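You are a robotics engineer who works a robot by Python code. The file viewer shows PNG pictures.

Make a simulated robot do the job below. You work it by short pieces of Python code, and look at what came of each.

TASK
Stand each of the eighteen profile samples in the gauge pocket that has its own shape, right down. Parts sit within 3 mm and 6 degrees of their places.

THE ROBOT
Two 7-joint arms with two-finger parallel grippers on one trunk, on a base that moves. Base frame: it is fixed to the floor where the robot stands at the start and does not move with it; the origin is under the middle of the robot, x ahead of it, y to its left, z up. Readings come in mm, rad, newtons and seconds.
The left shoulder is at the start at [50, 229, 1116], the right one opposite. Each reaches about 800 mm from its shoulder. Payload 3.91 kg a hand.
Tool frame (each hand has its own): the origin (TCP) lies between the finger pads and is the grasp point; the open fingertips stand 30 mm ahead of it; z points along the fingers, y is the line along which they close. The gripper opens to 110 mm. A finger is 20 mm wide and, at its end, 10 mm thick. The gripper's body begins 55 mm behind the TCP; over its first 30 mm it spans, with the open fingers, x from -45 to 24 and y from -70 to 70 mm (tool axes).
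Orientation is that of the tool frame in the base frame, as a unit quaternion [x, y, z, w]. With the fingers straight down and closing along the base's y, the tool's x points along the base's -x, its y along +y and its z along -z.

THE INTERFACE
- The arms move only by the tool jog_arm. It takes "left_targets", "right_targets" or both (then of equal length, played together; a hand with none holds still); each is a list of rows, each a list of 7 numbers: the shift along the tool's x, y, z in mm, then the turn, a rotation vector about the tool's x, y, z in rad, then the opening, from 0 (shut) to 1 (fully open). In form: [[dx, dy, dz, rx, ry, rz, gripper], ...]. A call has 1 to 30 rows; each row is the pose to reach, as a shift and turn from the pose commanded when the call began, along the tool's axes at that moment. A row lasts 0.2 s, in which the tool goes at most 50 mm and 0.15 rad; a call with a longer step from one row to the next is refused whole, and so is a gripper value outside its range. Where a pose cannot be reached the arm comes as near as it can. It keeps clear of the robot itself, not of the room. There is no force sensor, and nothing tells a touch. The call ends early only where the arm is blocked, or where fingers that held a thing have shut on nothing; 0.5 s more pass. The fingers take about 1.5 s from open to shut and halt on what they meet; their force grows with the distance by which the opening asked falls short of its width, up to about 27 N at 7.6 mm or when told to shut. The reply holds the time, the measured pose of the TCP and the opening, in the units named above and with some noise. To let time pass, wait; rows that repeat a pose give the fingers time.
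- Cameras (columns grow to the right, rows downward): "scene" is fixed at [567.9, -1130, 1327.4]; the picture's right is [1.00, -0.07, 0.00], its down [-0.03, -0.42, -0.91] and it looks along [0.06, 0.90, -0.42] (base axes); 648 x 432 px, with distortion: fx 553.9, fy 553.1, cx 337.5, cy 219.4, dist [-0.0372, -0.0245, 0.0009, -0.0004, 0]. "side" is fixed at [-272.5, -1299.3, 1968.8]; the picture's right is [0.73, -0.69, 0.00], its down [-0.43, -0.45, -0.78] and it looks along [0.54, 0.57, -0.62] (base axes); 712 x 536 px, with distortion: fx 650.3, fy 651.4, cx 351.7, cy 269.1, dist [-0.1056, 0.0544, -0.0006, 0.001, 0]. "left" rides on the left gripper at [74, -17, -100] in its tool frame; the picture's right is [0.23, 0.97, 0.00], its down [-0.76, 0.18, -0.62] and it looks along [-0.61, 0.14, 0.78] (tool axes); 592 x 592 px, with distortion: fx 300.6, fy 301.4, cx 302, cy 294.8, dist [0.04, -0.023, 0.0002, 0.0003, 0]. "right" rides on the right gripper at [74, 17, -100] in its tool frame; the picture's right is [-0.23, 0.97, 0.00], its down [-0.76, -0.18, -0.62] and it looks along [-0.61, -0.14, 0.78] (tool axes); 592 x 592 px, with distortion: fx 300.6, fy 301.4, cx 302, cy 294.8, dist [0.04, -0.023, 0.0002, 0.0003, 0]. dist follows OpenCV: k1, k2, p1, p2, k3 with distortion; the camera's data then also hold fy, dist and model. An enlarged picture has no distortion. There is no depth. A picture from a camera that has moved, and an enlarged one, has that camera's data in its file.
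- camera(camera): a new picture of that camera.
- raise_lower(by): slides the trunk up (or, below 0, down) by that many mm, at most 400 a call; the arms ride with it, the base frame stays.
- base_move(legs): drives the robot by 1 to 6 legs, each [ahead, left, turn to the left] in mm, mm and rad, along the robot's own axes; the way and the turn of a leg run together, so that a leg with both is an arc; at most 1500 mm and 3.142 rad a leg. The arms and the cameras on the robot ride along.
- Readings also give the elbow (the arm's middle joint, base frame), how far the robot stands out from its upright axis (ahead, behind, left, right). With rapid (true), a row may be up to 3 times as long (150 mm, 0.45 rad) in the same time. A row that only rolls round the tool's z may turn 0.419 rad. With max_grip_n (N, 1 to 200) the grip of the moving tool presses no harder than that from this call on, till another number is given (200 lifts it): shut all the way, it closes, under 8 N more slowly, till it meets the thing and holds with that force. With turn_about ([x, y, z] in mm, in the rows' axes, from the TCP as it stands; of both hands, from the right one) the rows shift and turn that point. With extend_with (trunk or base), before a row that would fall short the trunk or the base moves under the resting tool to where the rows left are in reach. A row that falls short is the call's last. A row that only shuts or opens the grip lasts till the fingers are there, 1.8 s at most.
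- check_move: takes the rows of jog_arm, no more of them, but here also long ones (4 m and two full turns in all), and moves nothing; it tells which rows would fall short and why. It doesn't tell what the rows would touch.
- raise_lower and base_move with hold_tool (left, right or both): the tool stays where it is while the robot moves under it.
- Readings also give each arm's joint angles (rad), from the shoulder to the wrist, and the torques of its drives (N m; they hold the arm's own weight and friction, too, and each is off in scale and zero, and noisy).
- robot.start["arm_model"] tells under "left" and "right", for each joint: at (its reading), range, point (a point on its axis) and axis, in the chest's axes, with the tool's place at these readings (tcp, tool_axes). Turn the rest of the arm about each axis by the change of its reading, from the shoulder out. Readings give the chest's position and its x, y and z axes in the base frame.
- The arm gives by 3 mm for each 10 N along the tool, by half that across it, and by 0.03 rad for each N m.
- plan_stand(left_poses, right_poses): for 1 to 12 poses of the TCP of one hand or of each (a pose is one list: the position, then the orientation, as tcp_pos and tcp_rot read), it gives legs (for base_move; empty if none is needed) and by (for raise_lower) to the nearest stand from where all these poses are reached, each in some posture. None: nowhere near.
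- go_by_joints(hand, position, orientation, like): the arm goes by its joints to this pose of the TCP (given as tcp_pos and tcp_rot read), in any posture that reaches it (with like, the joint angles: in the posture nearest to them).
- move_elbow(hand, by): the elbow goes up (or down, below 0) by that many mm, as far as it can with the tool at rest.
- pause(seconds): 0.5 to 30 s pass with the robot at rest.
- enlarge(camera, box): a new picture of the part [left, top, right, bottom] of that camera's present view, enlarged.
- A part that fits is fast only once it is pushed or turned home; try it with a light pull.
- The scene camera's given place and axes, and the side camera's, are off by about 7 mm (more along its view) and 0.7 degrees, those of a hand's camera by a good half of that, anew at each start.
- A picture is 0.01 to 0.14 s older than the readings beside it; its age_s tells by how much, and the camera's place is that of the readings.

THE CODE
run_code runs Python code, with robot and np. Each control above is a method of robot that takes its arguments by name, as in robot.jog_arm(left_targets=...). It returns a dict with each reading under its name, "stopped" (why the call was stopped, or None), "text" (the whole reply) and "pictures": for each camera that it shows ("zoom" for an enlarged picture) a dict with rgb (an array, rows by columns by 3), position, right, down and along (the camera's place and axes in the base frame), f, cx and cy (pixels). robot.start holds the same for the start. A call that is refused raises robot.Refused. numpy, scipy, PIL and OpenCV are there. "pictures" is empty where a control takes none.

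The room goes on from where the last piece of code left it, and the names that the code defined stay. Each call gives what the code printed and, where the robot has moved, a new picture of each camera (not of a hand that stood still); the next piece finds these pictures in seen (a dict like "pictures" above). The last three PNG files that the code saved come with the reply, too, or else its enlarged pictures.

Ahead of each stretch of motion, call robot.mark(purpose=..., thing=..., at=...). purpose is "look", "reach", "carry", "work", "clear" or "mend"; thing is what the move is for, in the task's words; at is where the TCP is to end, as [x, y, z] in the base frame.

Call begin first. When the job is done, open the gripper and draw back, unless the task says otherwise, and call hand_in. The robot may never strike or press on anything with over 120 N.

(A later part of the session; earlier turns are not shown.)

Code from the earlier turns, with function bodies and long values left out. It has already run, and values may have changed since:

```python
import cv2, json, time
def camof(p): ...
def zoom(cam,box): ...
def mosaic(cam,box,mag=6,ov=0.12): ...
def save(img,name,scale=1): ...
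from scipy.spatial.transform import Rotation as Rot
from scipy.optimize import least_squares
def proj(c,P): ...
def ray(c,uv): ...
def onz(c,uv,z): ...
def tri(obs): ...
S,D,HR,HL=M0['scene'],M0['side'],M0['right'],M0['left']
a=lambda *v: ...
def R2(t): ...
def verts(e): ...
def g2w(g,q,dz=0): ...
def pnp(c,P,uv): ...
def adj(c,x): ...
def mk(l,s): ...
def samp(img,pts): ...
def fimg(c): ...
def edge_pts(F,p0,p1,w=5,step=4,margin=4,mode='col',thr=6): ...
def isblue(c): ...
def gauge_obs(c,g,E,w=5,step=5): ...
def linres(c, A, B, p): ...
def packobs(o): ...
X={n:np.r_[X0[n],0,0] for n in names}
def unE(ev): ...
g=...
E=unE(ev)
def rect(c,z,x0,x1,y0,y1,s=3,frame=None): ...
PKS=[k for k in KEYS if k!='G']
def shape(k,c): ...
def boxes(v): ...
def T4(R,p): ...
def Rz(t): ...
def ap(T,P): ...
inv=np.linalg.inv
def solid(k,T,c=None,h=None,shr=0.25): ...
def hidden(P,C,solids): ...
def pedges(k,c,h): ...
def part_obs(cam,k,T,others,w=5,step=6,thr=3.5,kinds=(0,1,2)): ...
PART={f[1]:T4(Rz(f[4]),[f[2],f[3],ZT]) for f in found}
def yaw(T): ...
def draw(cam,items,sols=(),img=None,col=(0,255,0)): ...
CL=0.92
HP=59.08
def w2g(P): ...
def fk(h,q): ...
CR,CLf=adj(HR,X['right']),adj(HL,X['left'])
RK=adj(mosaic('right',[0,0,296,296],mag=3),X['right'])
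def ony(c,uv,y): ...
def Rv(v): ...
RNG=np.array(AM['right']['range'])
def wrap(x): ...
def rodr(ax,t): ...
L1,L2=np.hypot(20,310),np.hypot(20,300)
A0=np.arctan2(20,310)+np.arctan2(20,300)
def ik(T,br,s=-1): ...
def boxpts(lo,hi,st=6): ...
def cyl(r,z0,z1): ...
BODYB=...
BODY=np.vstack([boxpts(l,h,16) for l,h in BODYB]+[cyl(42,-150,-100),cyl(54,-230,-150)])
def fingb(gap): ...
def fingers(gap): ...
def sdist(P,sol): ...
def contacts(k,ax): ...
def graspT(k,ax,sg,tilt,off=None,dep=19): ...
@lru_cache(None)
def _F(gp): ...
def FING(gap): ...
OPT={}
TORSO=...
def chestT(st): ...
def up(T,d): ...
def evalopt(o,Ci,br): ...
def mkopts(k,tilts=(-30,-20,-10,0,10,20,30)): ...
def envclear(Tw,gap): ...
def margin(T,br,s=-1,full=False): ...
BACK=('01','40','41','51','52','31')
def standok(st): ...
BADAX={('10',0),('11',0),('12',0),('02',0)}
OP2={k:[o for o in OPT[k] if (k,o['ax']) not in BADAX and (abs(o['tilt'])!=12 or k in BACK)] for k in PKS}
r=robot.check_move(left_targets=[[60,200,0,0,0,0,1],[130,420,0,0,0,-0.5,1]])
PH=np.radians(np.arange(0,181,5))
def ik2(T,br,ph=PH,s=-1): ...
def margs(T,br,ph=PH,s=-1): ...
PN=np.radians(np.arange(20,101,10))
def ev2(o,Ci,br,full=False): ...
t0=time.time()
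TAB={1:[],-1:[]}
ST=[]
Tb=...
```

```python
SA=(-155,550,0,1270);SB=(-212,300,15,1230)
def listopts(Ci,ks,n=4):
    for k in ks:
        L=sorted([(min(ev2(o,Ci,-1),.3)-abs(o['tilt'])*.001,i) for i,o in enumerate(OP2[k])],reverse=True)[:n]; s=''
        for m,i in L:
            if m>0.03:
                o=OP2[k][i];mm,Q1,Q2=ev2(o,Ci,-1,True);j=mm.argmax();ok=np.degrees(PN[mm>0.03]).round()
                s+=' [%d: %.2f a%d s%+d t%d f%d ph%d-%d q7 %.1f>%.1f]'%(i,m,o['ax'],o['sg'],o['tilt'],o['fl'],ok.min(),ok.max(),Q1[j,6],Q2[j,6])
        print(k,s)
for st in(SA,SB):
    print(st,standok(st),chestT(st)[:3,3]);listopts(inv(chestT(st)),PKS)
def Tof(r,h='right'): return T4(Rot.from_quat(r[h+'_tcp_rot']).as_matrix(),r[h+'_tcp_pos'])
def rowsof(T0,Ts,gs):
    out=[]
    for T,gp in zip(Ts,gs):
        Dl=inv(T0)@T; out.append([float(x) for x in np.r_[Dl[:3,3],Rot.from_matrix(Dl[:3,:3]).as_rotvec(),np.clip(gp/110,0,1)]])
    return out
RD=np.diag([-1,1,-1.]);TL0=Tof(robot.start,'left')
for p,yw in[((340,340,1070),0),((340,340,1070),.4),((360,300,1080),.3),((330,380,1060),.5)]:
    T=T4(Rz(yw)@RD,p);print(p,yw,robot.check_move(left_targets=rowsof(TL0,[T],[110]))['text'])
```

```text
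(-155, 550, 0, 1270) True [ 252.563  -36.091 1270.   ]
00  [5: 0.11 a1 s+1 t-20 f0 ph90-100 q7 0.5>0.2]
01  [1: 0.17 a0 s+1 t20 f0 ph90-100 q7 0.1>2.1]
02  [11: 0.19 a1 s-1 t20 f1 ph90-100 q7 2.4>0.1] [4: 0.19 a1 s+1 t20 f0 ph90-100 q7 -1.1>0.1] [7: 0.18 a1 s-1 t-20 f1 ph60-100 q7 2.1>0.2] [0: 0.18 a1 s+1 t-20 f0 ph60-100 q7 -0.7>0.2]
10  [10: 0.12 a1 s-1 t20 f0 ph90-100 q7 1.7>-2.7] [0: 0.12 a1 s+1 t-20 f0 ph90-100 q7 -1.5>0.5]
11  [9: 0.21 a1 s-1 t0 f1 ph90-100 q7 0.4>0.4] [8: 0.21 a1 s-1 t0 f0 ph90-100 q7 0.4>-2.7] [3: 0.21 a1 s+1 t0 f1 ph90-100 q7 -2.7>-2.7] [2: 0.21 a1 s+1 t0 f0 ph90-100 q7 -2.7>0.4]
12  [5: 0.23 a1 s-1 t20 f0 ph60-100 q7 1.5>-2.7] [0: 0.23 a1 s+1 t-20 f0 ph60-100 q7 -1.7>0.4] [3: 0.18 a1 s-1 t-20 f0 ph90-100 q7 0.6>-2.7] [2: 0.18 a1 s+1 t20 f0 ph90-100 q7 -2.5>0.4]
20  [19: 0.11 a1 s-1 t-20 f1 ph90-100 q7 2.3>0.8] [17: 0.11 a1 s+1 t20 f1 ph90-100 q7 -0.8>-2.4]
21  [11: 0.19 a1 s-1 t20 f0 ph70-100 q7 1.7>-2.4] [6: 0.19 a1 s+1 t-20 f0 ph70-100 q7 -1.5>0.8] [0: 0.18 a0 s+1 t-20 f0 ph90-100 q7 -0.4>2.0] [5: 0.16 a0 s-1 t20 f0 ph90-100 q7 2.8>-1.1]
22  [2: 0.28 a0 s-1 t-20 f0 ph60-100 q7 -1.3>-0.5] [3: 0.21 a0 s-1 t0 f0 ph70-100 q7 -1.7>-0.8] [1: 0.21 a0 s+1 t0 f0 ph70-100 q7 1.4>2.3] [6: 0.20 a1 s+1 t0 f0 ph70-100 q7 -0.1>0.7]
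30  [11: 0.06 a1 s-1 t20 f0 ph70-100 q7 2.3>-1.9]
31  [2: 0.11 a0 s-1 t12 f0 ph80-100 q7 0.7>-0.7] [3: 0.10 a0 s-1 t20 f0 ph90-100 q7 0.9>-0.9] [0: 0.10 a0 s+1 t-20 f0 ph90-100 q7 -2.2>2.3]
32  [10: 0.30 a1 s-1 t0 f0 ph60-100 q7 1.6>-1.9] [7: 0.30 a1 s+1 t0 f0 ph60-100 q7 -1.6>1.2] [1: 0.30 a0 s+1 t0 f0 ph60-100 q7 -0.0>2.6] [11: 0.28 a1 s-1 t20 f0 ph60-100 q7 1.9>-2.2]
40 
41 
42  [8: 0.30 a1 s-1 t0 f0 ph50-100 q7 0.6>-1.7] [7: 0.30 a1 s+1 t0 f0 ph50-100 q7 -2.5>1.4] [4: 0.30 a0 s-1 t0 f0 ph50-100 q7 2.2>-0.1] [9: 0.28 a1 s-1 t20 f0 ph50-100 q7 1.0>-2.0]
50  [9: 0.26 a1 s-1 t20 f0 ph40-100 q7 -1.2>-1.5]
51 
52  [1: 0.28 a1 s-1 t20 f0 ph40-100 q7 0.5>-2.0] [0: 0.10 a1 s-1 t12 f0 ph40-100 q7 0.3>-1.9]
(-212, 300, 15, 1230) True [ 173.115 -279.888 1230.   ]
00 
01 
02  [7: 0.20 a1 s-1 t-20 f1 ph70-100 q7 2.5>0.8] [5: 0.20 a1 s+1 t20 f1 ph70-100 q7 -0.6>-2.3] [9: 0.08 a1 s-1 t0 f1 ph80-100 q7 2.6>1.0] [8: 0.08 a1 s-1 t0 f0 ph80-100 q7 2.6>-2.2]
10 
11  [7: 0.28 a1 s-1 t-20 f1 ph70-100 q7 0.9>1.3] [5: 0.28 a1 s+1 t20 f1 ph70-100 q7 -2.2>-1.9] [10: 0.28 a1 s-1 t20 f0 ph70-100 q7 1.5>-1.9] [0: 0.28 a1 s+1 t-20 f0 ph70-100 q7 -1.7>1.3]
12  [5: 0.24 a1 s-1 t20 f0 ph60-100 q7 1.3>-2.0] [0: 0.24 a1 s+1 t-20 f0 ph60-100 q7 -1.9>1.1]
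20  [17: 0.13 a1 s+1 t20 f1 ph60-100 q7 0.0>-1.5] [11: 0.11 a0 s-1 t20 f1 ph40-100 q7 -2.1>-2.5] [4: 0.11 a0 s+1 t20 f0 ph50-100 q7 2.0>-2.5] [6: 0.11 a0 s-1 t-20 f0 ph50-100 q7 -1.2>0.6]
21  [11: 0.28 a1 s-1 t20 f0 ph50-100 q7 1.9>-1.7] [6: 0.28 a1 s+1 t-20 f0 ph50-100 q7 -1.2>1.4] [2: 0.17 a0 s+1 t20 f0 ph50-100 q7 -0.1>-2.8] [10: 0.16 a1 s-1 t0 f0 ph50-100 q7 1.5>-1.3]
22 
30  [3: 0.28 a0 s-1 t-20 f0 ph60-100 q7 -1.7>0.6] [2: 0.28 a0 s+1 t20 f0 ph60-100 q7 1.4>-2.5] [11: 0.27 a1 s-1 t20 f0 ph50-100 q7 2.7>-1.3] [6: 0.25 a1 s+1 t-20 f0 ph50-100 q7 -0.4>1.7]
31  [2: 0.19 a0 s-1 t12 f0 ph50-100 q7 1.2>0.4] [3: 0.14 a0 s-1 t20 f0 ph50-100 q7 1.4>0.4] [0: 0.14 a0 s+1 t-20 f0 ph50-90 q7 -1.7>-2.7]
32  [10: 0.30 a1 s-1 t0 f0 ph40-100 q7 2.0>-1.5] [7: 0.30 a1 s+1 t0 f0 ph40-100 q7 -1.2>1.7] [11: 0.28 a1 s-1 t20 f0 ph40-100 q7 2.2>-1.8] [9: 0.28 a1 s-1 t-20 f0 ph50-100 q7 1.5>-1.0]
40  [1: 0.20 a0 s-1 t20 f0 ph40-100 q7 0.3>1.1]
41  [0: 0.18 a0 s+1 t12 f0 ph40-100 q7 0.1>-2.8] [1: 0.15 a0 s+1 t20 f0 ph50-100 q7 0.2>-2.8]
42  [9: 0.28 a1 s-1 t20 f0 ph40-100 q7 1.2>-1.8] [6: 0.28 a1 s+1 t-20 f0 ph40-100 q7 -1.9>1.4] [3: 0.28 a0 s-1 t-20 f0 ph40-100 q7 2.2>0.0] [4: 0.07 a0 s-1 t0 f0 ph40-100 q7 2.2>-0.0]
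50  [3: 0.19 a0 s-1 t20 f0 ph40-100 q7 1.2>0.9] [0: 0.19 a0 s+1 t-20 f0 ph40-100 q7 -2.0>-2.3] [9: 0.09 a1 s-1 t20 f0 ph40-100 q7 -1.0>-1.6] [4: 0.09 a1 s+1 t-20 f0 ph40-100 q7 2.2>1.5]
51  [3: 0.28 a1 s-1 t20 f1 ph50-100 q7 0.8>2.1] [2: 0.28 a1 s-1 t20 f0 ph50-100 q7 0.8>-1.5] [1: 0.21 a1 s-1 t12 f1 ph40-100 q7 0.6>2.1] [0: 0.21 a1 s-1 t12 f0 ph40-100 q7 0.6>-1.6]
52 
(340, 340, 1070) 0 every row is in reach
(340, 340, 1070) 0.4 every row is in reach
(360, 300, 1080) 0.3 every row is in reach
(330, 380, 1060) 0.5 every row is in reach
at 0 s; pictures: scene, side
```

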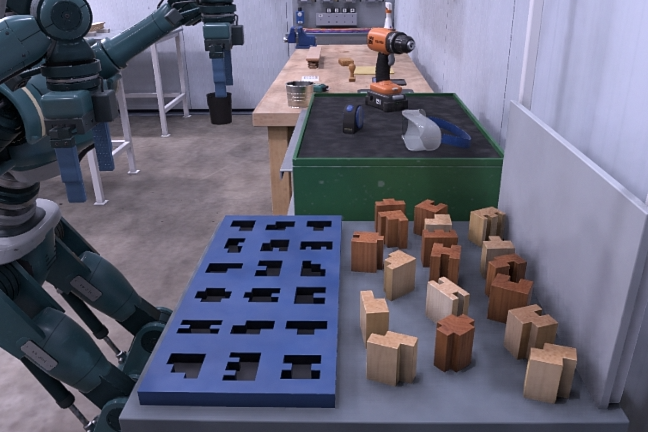

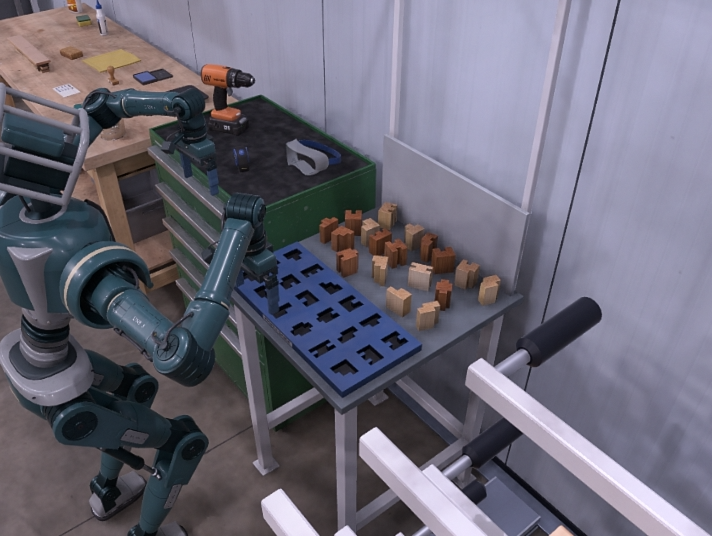

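```python
PN=np.radians(np.arange(70,141,10))
t0=time.time();TAB={1:[],-1:[]};ST=[]
for u0 in(-135,-155,-175,-200,-225,-250):
  for v0 in(280,320,360,400,520,560,600,640):
    for hd in(-10,0,10,20):
      for zc in(1230,1270):
        st=(u0,v0,hd,zc)
        if not standok(st): continue
        Ci=inv(chestT(st));ST.append(st)
        for br in(1,-1):TAB[br].append([max(ev2(o,Ci,br) for o in OP2[k]) for k in PKS])
for br in(1,-1):
    Tb=np.array(TAB[br]);print('branch',br,{k:(round(float(Tb[:,i].max()),2),ST[Tb[:,i].argmax()]) for i,k in enumerate(PKS) if Tb[:,i].max()<.4})
    pm=np.maximum(Tb[:,None],Tb[None]); sc=pm.min(-1)+np.minimum(pm,.3).mean(-1)
    for f in np.argsort(-sc.ravel())[:16:2]:
        i,j=divmod(f,len(ST));print(ST[i],ST[j],{k:round(float(m),2) for k,m in zip(PKS,pm[i,j]) if m<.25})
for st in((-170,590,5.2,1260),):
    print(st,standok(st),chestT(st)[:3,3]);listopts(inv(chestT(st)),PKS)
```

```text
branch 1 {'01': (0.11, (-225, 640, 20, 1270)), '10': (0.33, (-225, 400, 0, 1270)), '31': (0.29, (-155, 640, 0, 1230)), '40': (0.24, (-225, 280, 20, 1230)), '41': (0.21, (-175, 280, 10, 1230))}
(-135, 520, 0, 1230) (-225, 280, 20, 1270) {'00': 0.13, '01': 0.09, '10': 0.1, '12': 0.21, '20': 0.21, '22': 0.23, '31': 0.22, '40': 0.14, '41': 0.19, '50': 0.19}
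(-225, 280, 20, 1230) (-200, 640, 10, 1230) {'01': 0.07, '10': 0.24, '20': 0.16, '31': 0.21, '40': 0.24, '41': 0.1, '50': 0.19, '52': 0.12}
(-200, 280, 10, 1230) (-135, 520, 0, 1230) {'00': 0.13, '01': 0.09, '10': 0.09, '12': 0.19, '20': 0.23, '22': 0.23, '31': 0.23, '40': 0.09, '41': 0.19, '50': 0.19}
(-135, 520, 0, 1270) (-225, 280, 20, 1230) {'00': 0.19, '01': 0.06, '10': 0.15, '20': 0.16, '31': 0.19, '40': 0.24, '41': 0.19}
(-225, 280, 20, 1230) (-225, 640, 20, 1270) {'01': 0.11, '10': 0.22, '20': 0.16, '31': 0.2, '40': 0.24, '41': 0.1, '50': 0.19, '52': 0.07}
(-225, 320, 20, 1270) (-135, 520, 0, 1230) {'00': 0.13, '01': 0.09, '10': 0.08, '11': 0.22, '20': 0.15, '22': 0.23, '31': 0.16, '40': 0.18, '41': 0.19}
(-175, 600, 0, 1270) (-225, 280, 20, 1230) {'01': 0.06, '10': 0.2, '20': 0.22, '31': 0.19, '40': 0.24, '41': 0.1, '52': 0.12}
(-135, 520, 0, 1270) (-225, 280, 20, 1270) {'00': 0.19, '01': 0.06, '10': 0.15, '12': 0.25, '20': 0.21, '31': 0.22, '40': 0.14, '41': 0.19}
branch -1 {'01': (0.31, (-135, 640, 0, 1270)), '10': (0.36, (-200, 640, 0, 1270)), '31': (0.29, (-155, 640, 0, 1230)), '40': (0.24, (-225, 280, 20, 1230)), '41': (0.29, (-135, 400, 0, 1230))}
(-200, 600, 10, 1270) (-225, 280, 20, 1230) {'01': 0.2, '10': 0.22, '20': 0.19, '40': 0.24, '41': 0.2, '50': 0.2}
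(-200, 600, 10, 1270) (-225, 320, 20, 1270) {'01': 0.2, '10': 0.22, '20': 0.19, '40': 0.18, '41': 0.2}
(-155, 600, 0, 1270) (-225, 320, 20, 1270) {'10': 0.18, '20': 0.2, '40': 0.18, '41': 0.2}
(-155, 600, 0, 1270) (-225, 280, 20, 1230) {'10': 0.18, '20': 0.2, '40': 0.24, '41': 0.2, '50': 0.19}
(-155, 640, 0, 1270) (-225, 320, 20, 1270) {'20': 0.17, '40': 0.18, '41': 0.2}
(-200, 320, 10, 1230) (-200, 600, 10, 1270) {'01': 0.2, '10': 0.22, '20': 0.19, '40': 0.2, '41': 0.18, '50': 0.22}
(-200, 320, 10, 1230) (-155, 600, 0, 1270) {'10': 0.18, '20': 0.2, '40': 0.2, '41': 0.18, '50': 0.22}
(-225, 280, 20, 1230) (-155, 640, 0, 1270) {'20': 0.17, '40': 0.24, '41': 0.2, '50': 0.19}
(-170, 590, 5.2, 1260) True [ 241.254    5.105 1260.   ]
00  [7: 0.28 a1 s+1 t20 f0 ph110-140 q7 0.6>-0.5] [8: 0.24 a1 s-1 t-20 f0 ph110-140 q7 -2.6>2.7] [6: 0.17 a1 s+1 t0 f0 ph100-130 q7 0.6>-0.2] [3: 0.16 a0 s-1 t0 f0 ph100-130 q7 -0.9>-1.7]
01  [1: 0.24 a0 s+1 t20 f0 ph90-130 q7 0.0>1.8] [0: 0.10 a0 s+1 t12 f0 ph100-130 q7 -0.1>1.7]
02  [4: 0.28 a1 s+1 t20 f0 ph100-140 q7 -1.2>-0.2] [9: 0.26 a1 s-1 t0 f1 ph90-130 q7 2.2>-0.0] [2: 0.26 a1 s+1 t0 f0 ph90-130 q7 -1.0>-0.0] [11: 0.26 a1 s-1 t20 f1 ph100-140 q7 2.3>-0.1]
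10  [9: 0.14 a1 s-1 t0 f1 ph100-120 q7 1.2>0.1] [2: 0.14 a1 s+1 t0 f0 ph100-120 q7 -2.0>0.1] [11: 0.12 a1 s-1 t20 f1 ph110-140 q7 1.3>-0.2] [1: 0.12 a1 s+1 t-20 f1 ph120-140 q7 -1.9>2.8]
11  [9: 0.24 a1 s-1 t0 f1 ph100-120 q7 0.3>0.2] [11: 0.23 a1 s-1 t20 f1 ph100-140 q7 0.3>-0.0] [2: 0.12 a1 s+1 t0 f0 ph100-120 q7 -2.8>0.3] [10: 0.11 a1 s-1 t20 f0 ph90-100 q7 0.6>-2.8]
12  [1: 0.26 a1 s+1 t0 f0 ph90-130 q7 -2.3>0.2] [2: 0.26 a1 s+1 t20 f0 ph90-140 q7 -2.5>0.3] [4: 0.13 a1 s-1 t0 f0 ph90-120 q7 0.9>-2.9] [0: 0.12 a1 s+1 t-20 f0 ph70-100 q7 -2.0>0.3]
20  [7: 0.16 a0 s-1 t-20 f1 ph100-120 q7 -2.1>1.7] [5: 0.16 a0 s+1 t20 f1 ph100-120 q7 1.0>-1.4] [19: 0.13 a1 s-1 t-20 f1 ph90-100 q7 2.2>0.6] [17: 0.13 a1 s+1 t20 f1 ph90-100 q7 -1.0>-2.5]
21  [10: 0.20 a1 s-1 t0 f0 ph90-120 q7 1.0>-2.6] [7: 0.20 a1 s+1 t0 f0 ph90-120 q7 -2.2>0.6] [4: 0.20 a0 s-1 t0 f0 ph90-120 q7 2.6>-1.0] [1: 0.20 a0 s+1 t0 f0 ph90-120 q7 -0.6>2.1]
22  [6: 0.24 a1 s+1 t0 f0 ph90-130 q7 -0.2>0.5] [3: 0.23 a0 s-1 t0 f0 ph90-130 q7 -1.7>-1.0] [1: 0.23 a0 s+1 t0 f0 ph90-130 q7 1.4>2.1] [7: 0.20 a1 s+1 t20 f0 ph90-140 q7 -0.0>0.7]
30  [11: 0.05 a1 s-1 t20 f0 ph90-110 q7 2.0>-2.1] [6: 0.05 a1 s+1 t-20 f0 ph90-110 q7 -1.1>1.0]
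31  [3: 0.20 a0 s-1 t20 f0 ph90-130 q7 0.8>-1.0] [0: 0.20 a0 s+1 t-20 f0 ph90-130 q7 -2.3>2.1] [2: 0.15 a0 s-1 t12 f0 ph90-130 q7 0.6>-0.9]
32  [11: 0.28 a1 s-1 t20 f0 ph70-110 q7 1.9>-2.3] [6: 0.28 a1 s+1 t-20 f0 ph70-110 q7 -1.2>0.8] [10: 0.26 a1 s-1 t0 f0 ph70-120 q7 1.3>-2.3] [7: 0.26 a1 s+1 t0 f0 ph70-120 q7 -1.8>0.8]
40 
41 
42  [8: 0.30 a1 s-1 t0 f0 ph70-120 q7 0.6>-1.8] [7: 0.30 a1 s+1 t0 f0 ph70-120 q7 -2.6>1.3] [4: 0.30 a0 s-1 t0 f0 ph70-120 q7 2.1>-0.3] [9: 0.28 a1 s-1 t20 f0 ph70-110 q7 1.0>-2.1]
50  [9: 0.15 a1 s-1 t20 f0 ph70-120 q7 -1.2>-1.5]
51 
52  [1: 0.28 a1 s-1 t20 f0 ph70-120 q7 0.5>-2.0] [0: 0.17 a1 s-1 t12 f0 ph70-120 q7 0.3>-1.8]
at 0 s; pictures: none, as the robot has not moved
```

```python
from scipy.spatial.transform import Slerp
def lerpT(A,B,t):
    return T4(A[:3,:3]@Rv(t*Rot.from_matrix(A[:3,:3].T@B[:3,:3]).as_rotvec()),A[:3,3]+t*(B[:3,3]-A[:3,3]))
def ease(n):
    v=np.minimum(np.minimum(np.arange(n)+.7,n-np.arange(n)-.3),2.2);return np.cumsum(v)/v.sum()
LOG=[]
robot.mark(purpose='reach',thing='profile samples (rise to work over the table)',at=[284,-414,1252])
r=robot.raise_lower(by=150);LOG.append(r);print(r['text'])
TL=Tof(r,'left');TL1=T4(Rz(.4)@RD,[320,360,1225]);n=11
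rows=rowsof(TL,[lerpT(TL,TL1,t) for t in ease(n)],[110]*n)
c=robot.check_move(left_targets=rows)['text'];print(c)
if c.startswith('every'):
    robot.mark(purpose='clear',thing='idle left hand, out of the way of the samples',at=TL1[:3,3].tolist())
    r=robot.jog_arm(left_targets=rows);LOG.append(r);print(r['text'])
```

```text
t: 2.4
left_tcp_pos: [417.1, -8.1, 1293.8]
left_tcp_rot: [-0.001, 1.0, 0.0, 0.0]
left_finger_gap: 110.0
left_joint angles: [2.084, 0.194, -1.536, 1.424, -1.086, 1.765, -1.852]
left_joint torques: [12.41, 1.53, 5.39, -1.8, 0.09, 0.0, -0.02]
left_elbow: [319.1, 267.2, 1418.4]
right_tcp_pos: [282.9, -413.9, 1250.9]
right_tcp_rot: [-0.001, 1.0, 0.0, 0.0]
right_finger_gap: 110.0
right_joint angles: [0.648, 1.696, -0.079, 2.073, -1.176, 2.011, -2.597]
right_joint torques: [4.62, 5.82, 4.67, -2.01, 0.0, 0.07, 0.08]
right_elbow: [43.6, -535.0, 1302.1]
trunk travel left (down, up): [-486.0, 17.0]
robot x, y, heading: [-1.0, -4.0, 0.002]
stands out: [462.0, 295.0, 326.0, 601.0]
chest position: [0.7, -0.6, 1265.3]
chest axes: [[1.0, 0.0, -0.0003], [0.0, 1.0, 0.0001], [0.0003, -0.0001, 1.0]]
every row is in reach
t: 5.0
left_tcp_pos: [319.5, 361.6, 1225.0]
left_tcp_rot: [-0.197, 0.98, 0.0, 0.002]
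left_finger_gap: 110.0
left_joint angles: [2.054, 1.438, -1.546, 2.112, -1.243, 1.958, -2.005]
left_joint torques: [5.65, -3.81, 4.44, -1.1, -0.06, -0.01, 0.1]
left_elbow: [104.1, 532.2, 1294.3]
right_tcp_pos: [281.4, -414.4, 1252.6]
right_tcp_rot: [-0.001, 1.0, 0.0, 0.001]
right_finger_gap: 110.0
right_joint angles: [0.656, 1.696, -0.086, 2.073, -1.176, 2.011, -2.597]
right_joint torques: [4.55, 6.39, 4.49, -1.8, -0.09, -0.01, 0.05]
right_elbow: [43.5, -537.4, 1307.6]
left joints allow a turn about the tool's z of: [0.873, -4.887]
trunk travel left (down, up): [-486.0, 17.0]
robot x, y, heading: [-1.0, -4.0, 0.002]
stands out: [368.0, 295.0, 596.0, 601.0]
chest position: [0.1, -0.6, 1265.3]
chest axes: [[1.0, 0.0, 0.0], [0.0, 1.0, 0.0001], [0.0, -0.0001, 1.0]]
at 5 s; pictures: scene, right, left, side
```

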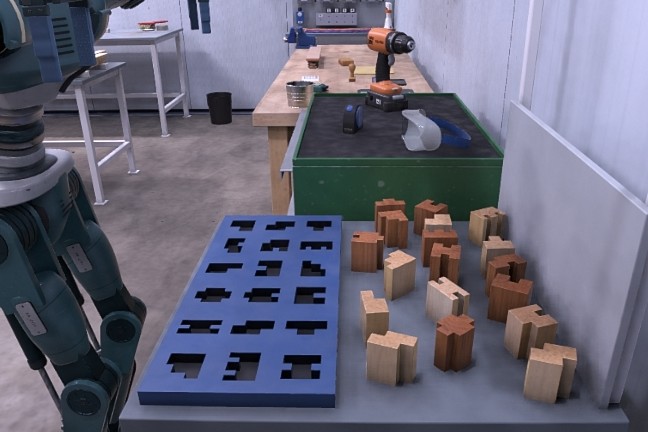

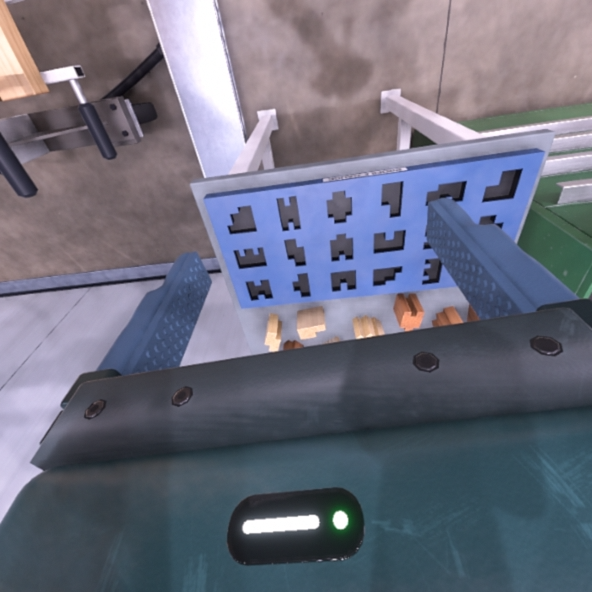

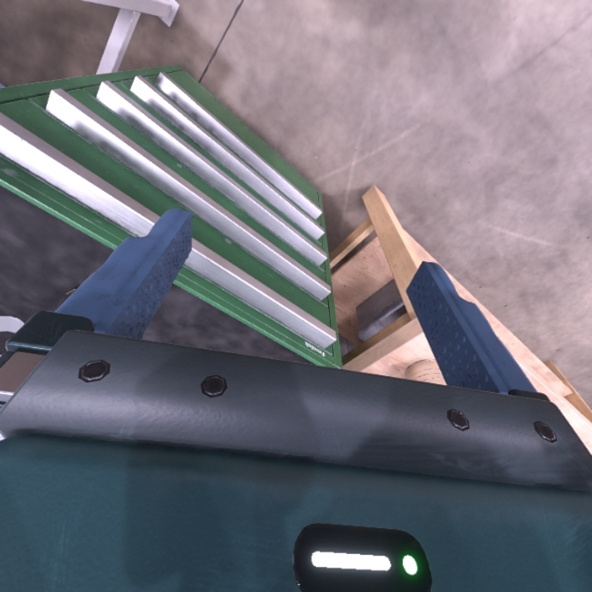

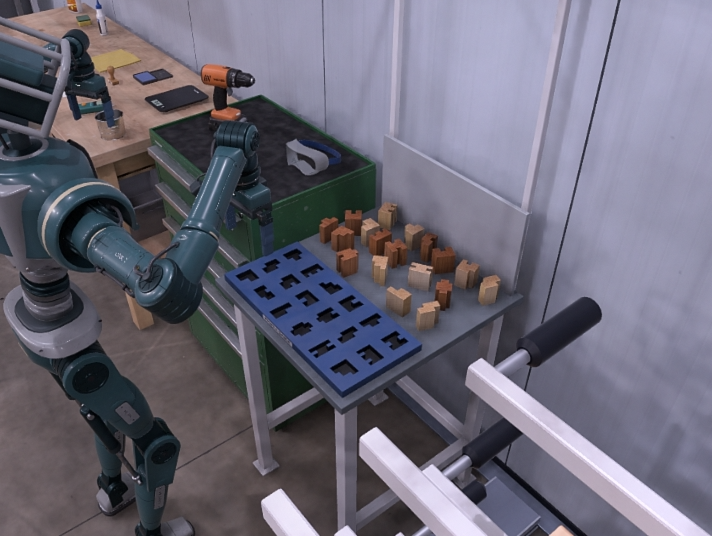

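```python
STATE={k:PART[k].copy() for k in PKS}   # where each sample stands now
def camT(c): return T4(c['R'].T,c['C'])
def setT(c,T): d=dict(c);d['R']=T[:3,:3].T.copy();d['C']=T[:3,3].copy();return d
def vec(T): return np.r_[T[:3,3],Rot.from_matrix(T[:3,:3]).as_rotvec()]
def unvec(x): return T4(Rv(x[3:6]),x[:3])
al=a(-74,-17,95);al=a(-.607,-.1405,.7822);al/=np.linalg.norm(al);rt=np.cross(al,[0,0,1]);rt/=np.linalg.norm(rt)
HE0=T4(np.stack([rt,np.cross(al,rt),al],1),[74,17,-100]);print(HE0,inv(Tof(robot.start))@camT(HR))
HE=inv(Tof(robot.start))@camT(CR)
def gripsol(Tt,gap,d=2.5):
    B=BODYB[:3]+fingb(gap)+[((-42,-42,-230),(42,42,-125))]
    return (Tt,np.array([b[0] for b in B],float)-d,np.array([b[1] for b in B],float)+d)
def inview(c,T):
    P=ap(T,[[0,0,30]]);z=(P[0]-c['C'])@c['R'][2]
    if z<70: return False
    u=proj(c,P)[0];m=40*c['f']/z;H,W=c['img'].shape[:2]
    return -m<u[0]<W+m and -m<u[1]<H+m
def gobs(c,sols,w,step=8):
    A=[];B=[];Pp=[]
    for k,i,p in gauge_obs(c,g,E,w=w,step=step):
        P=g2w(g,verts(E[k])); p=p[~hidden(onz(c,p,g[2]),c['C'],sols)] if sols else p
        A+=[P[i]]*len(p);B+=[P[(i+1)%len(P)]]*len(p);Pp+=list(p)
        if k=='G' and len(p): A[-len(p):],B[-len(p):]=B[-len(p):],A[-len(p):]
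    return np.array(A).reshape(-1,3),np.array(B).reshape(-1,3),np.array(Pp).reshape(-1,2)
DONE=[]
def locate(c,Tt,gap,skip=(),held=None,ws=(16,7,3),verbose=True):
    """pose of the hand camera from the gauge's and the standing samples' edges"""
    fimg(c);Tc=Tt@HE
    for w in ws:
        cc=setT(c,Tc);Tt=Tc@inv(HE);gs=[gripsol(Tt,gap)]+([solid(held[0],Tt@held[1],shr=-2)] if held else [])
        ks=[k for k in PKS if k not in skip and inview(cc,STATE[k])]
        so={k:solid(k,STATE[k],shr=-1.) for k in ks}
        A,B,p=gobs(cc,gs+list(so.values()),w);ng=len(p);wt=[np.ones(ng)];bi=[np.full(ng,.35)]
        for k in ks:
            i,pp=part_obs(cc,k,STATE[k],gs+[so[q] for q in ks if q!=k and np.linalg.norm(STATE[q][:3,3]-STATE[k][:3,3])<200],w=w,step=12,kinds=(0,) if k in DONE else (0,1,2))
            a_,b_=pedges(k,CL,HP);A=np.vstack([A,ap(STATE[k],a_)[i]]);B=np.vstack([B,ap(STATE[k],b_)[i]]);p=np.vstack([p,pp]);wt.append(np.full(len(i),.35));bi.append(np.zeros(len(i)))
        wt=np.concatenate(wt);bi=np.concatenate(bi);Tb=Tt@T4(np.eye(3),[0,0,40]);Hb=inv(Tb)@Tc
        s=least_squares(lambda x:wt*(linres(setT(c,Tb@unvec(x)@Hb),A,B,p)-bi),np.zeros(6),loss='cauchy',f_scale=w/8,x_scale=[1,1,1,.01,.01,.01])
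        Tc=Tb@unvec(s.x)@Hb
    e=np.abs(s.fun/wt)
    if verbose: print('locate: gauge pts',ng,'med %.2f'%(np.median(e[:ng]) if ng else -1),'part pts',len(e)-ng,'med %.2f'%(np.median(e[ng:]) if len(e)>ng else -1))
    return setT(c,Tc)
def handpic(mag=3): return mosaic('right',[0,0,592,372],mag=mag,ov=.06)
CAL=[dict(meas=Tof(robot.start),cmd=None,cam=camT(CR),st=0)]
t0=time.time();h=handpic();h=locate(h,Tof(r),110);print(time.time()-t0)
CAL.append(dict(meas=lerpT(Tof(LOG[0]),Tof(LOG[1]),.5),cmd=None,cam=camT(h),st=0))
for c in CAL: print(vec(inv(HE0)@inv(c['meas'])@c['cam'])*a(1,1,1,1e3,1e3,1e3))
save(h['img'],'h.png'); H1=h
```

```text
[[  -0.226   -0.762   -0.607   74.   ]
 [   0.974   -0.176   -0.14    17.   ]
 [   0.      -0.623    0.782 -100.   ]
 [   0.       0.       0.       1.   ]] [[  -0.229   -0.763   -0.605   74.263]
 [   0.974   -0.179   -0.142   17.049]
 [  -0.001   -0.621    0.784 -101.449]
 [   0.       0.       0.       1.   ]]
locate: gauge pts 552 med 0.06 part pts 44 med 0.35
7.3732078075408936
[-0.28   1.699 -0.56  -1.784  3.907 -0.547]
[ 0.042  2.668  1.022 -3.023  4.236 -0.245]
at 5 s; pictures: h.png
```

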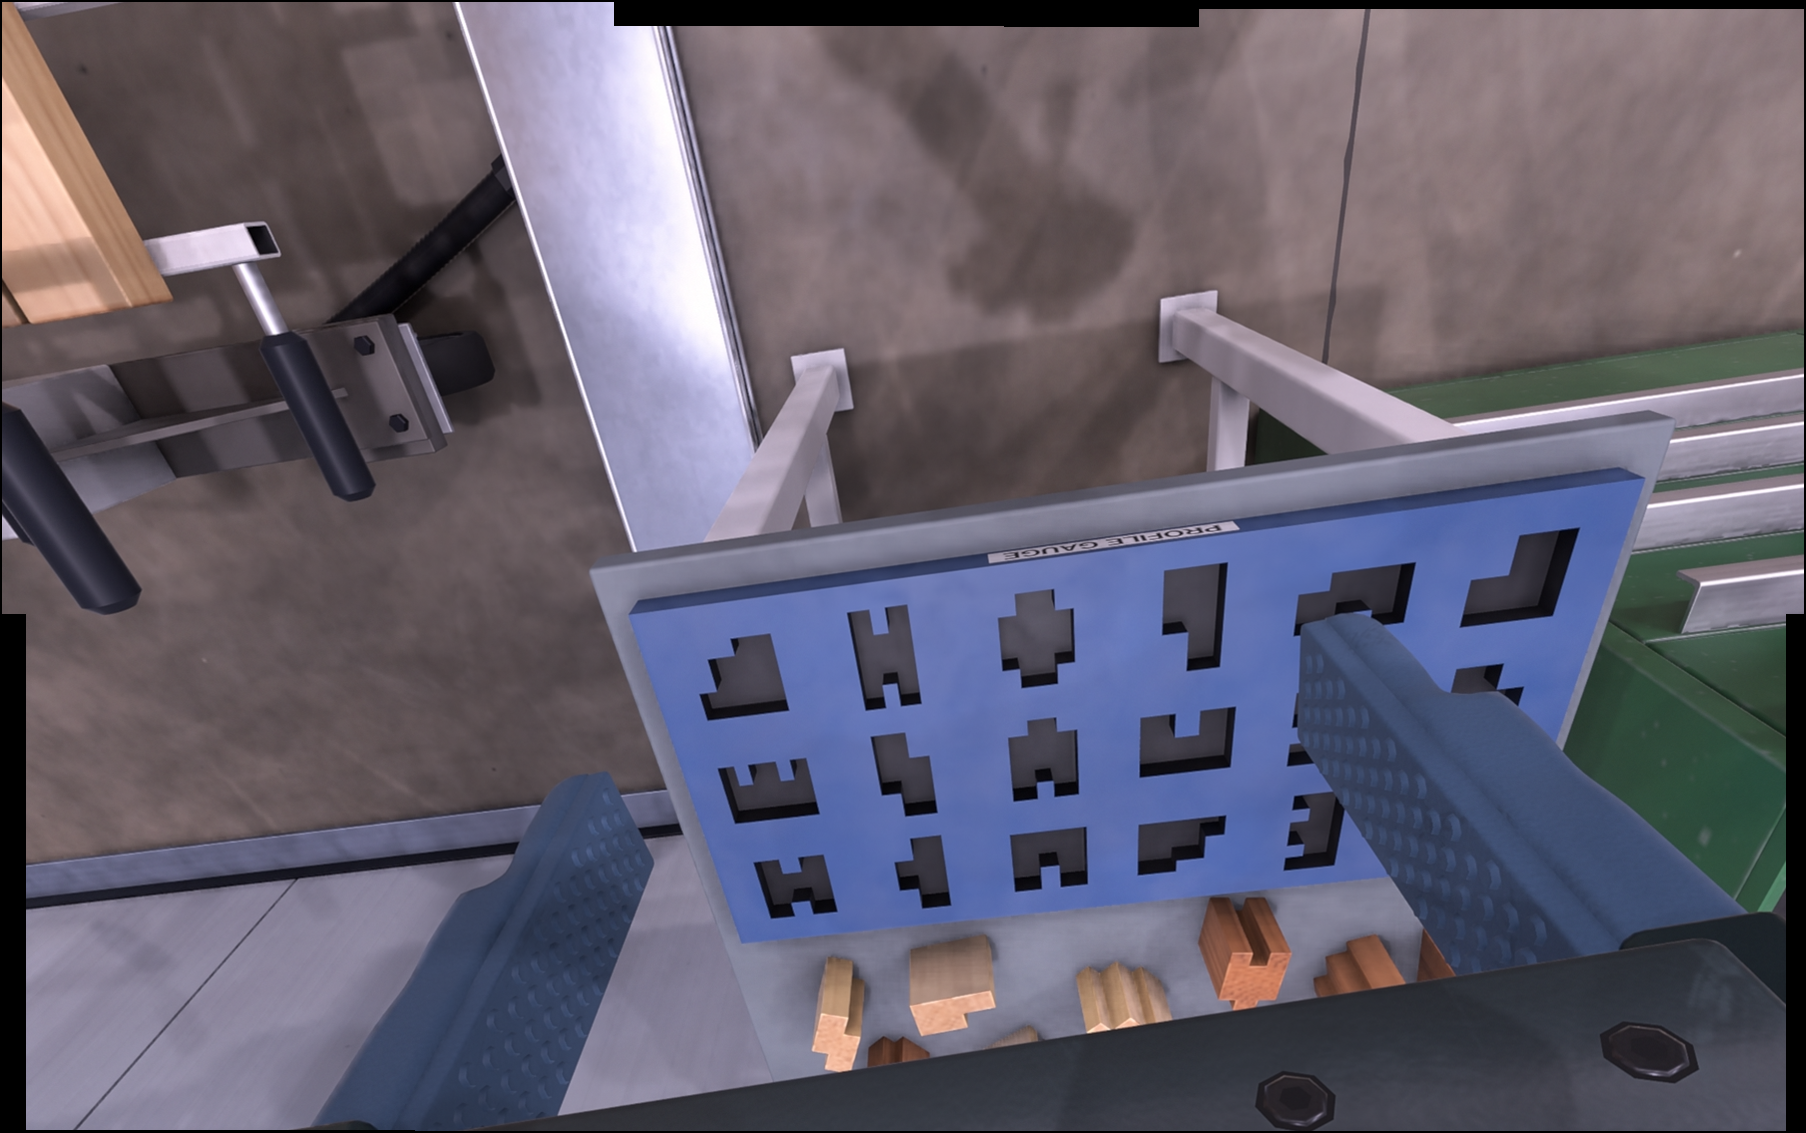

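```python
print('rack',tri([(RK,(147,270)),(H1,(279,252))]),tri([(RK,(255,557)),(H1,(355,498))]))
print('legs',onz(H1,[(820,380),(1190,325)],0))
robot.mark(purpose='reach',thing='profile samples (step up to the table)',at=[514,-392,1252])
r=robot.base_move(legs=[[232,22,0]]);LOG.append(r);print(r['text'])
```

```text
rack (array([ 149.882, -876.155,  518.178]), [0.4, 0.4]) (array([ 314.476, -913.755,  536.989]), [0.4, 0.4])
legs [[ 387.236 -573.392    0.   ]
 [ 432.316  -98.299    0.   ]]
t: 10.7
left_tcp_pos: [448.6, 373.9, 1226.0]
left_tcp_rot: [-0.197, 0.98, 0.0, 0.002]
left_finger_gap: 110.0
left_joint angles: [2.054, 1.435, -1.546, 2.112, -1.241, 1.962, -2.004]
left_joint torques: [5.81, -3.37, 4.93, -0.58, -0.01, -0.09, 0.0]
left_elbow: [231.6, 546.3, 1295.6]
right_tcp_pos: [409.6, -400.3, 1251.5]
right_tcp_rot: [-0.001, 1.0, 0.0, 0.001]
right_finger_gap: 110.0
right_joint angles: [0.656, 1.696, -0.086, 2.073, -1.176, 2.011, -2.597]
right_joint torques: [5.05, 6.04, 4.41, -1.89, -0.06, -0.01, 0.06]
right_elbow: [170.8, -522.8, 1308.1]
trunk travel left (down, up): [-486.0, 17.0]
robot x, y, heading: [128.1, 14.1, 0.0]
stands out: [368.0, 295.0, 596.0, 601.0]
chest position: [128.3, 12.4, 1264.8]
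chest axes: [[1.0, 0.0, 0.0], [0.0, 1.0, 0.0], [0.0, 0.0, 1.0]]
stopped in leg 1: the robot was blocked (the scanner: something stands in the base's way); the commanded pose is now the measured one
at 11 s; pictures: scene, right, left, side
```

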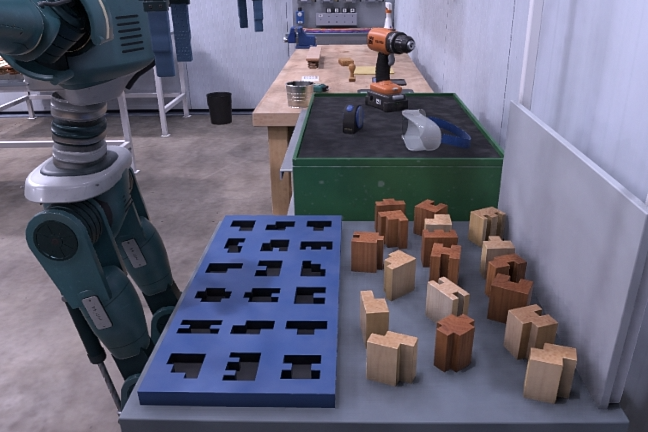

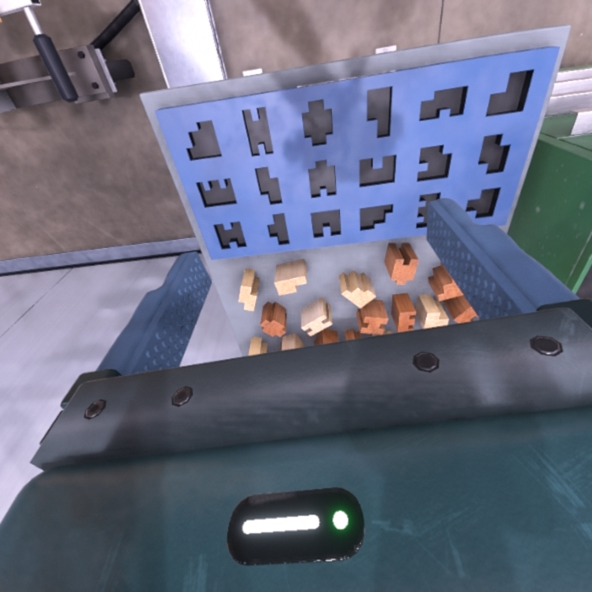

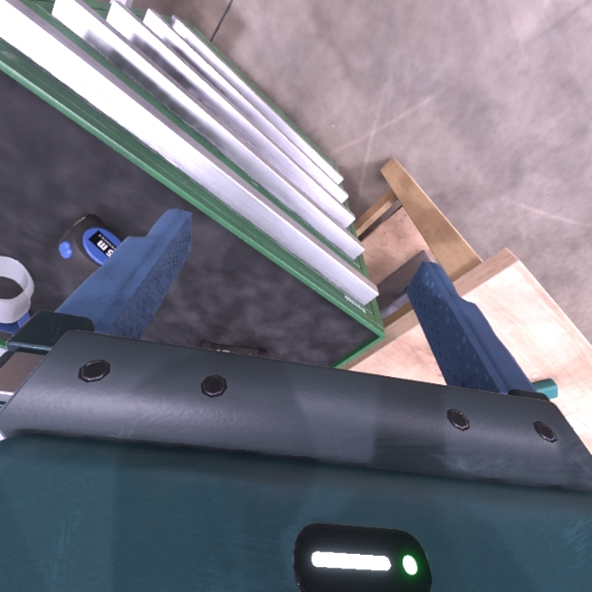

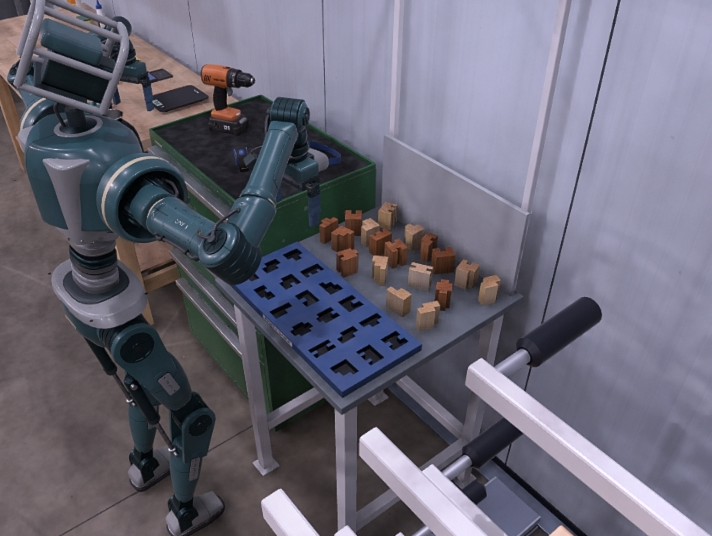

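```python
h=locate(handpic(),Tof(r),110);CAL.append(dict(meas=Tof(r),cmd=None,cam=camT(h),st=1));H2=h
for c in CAL: print(vec(inv(HE0)@inv(c['meas'])@c['cam'])*a(1,1,1,1e3,1e3,1e3))
print('robot in gauge frame',w2g([128.3,13,0]))
def pose7(T): return [float(x) for x in np.r_[T[:3,3],Rot.from_matrix(T[:3,:3]).as_quat()]]
for p in([900,-300,915],[1100,-300,915],[1000,300,1100],[1400,-300,1000]):
    print(p,robot.plan_stand(right_poses=[p+[0,1,0,0]])['text'].replace('\n',' '))
for k in('01','40','51','41','52'):
    o=[o for o in OP2[k] if o['tilt']==20][0];print(k,robot.plan_stand(right_poses=[pose7(o['Tp']),pose7(o['Tq'])])['text'].replace('\n',' '))
W2=adj(mosaic('side',[0,0,400,536],mag=2.5),X['side']);im=W2['img'].copy()
for z,col in((0,(255,255,0)),):
    cv2.polylines(im,[np.int32(proj(W2,[(128+295*np.cos(t),13+295*np.sin(t),z) for t in np.arange(0,6.3,.1)]))],True,col,1)
cv2.polylines(im,[np.int32(proj(W2,[(128-295,13,z) for z in(0,1600)]))],False,(255,0,0),1)
cv2.polylines(im,[np.int32(proj(W2,[(128,13,z) for z in(0,1600)]))],False,(0,255,0),1)
save(im,'w2.png')
c=adj(mosaic('scene',[125,330,350,420],mag=6),X['scene']);A,B,p=gobs(c,[],5);print('gauge shift px',np.median(np.abs(linres(c,A,B,p)-.23)))
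```

```text
locate: gauge pts 810 med 0.06 part pts 297 med 0.34
[-0.28   1.699 -0.56  -1.784  3.907 -0.547]
[ 0.042  2.668  1.022 -3.023  4.236 -0.245]
[-0.872  3.53   0.908 -1.293  3.682 -0.626]
robot in gauge frame [-283.204  587.614    0.   ]
[900, -300, 915] legs: [[0.0, -300.0, 0.0], [0.0, 0.0, 1.047]] by: -100.0
[1100, -300, 915] legs: None by: None
[1000, 300, 1100] legs: [[75.0, 300.0, 0.0], [0.0, 0.0, 1.047]] by: 0.0
[1400, -300, 1000] legs: None by: None
01 legs: [[75.0, 150.0, 0.0], [0.0, 0.0, 0.524]] by: -100.0
40 legs: [[0.0, -300.0, 0.0], [0.0, 0.0, 0.524]] by: -100.0
51 legs: [[0.0, -300.0, 0.0], [0.0, 0.0, 0.524]] by: -100.0
41 legs: [[0.0, -300.0, 0.0], [0.0, 0.0, 1.047]] by: -100.0
52 legs: [[0.0, -300.0, 0.0], [0.0, 0.0, 1.047]] by: -100.0
gauge shift px 0.0838726445405564
at 11 s; pictures: scene, side, w2.png
```

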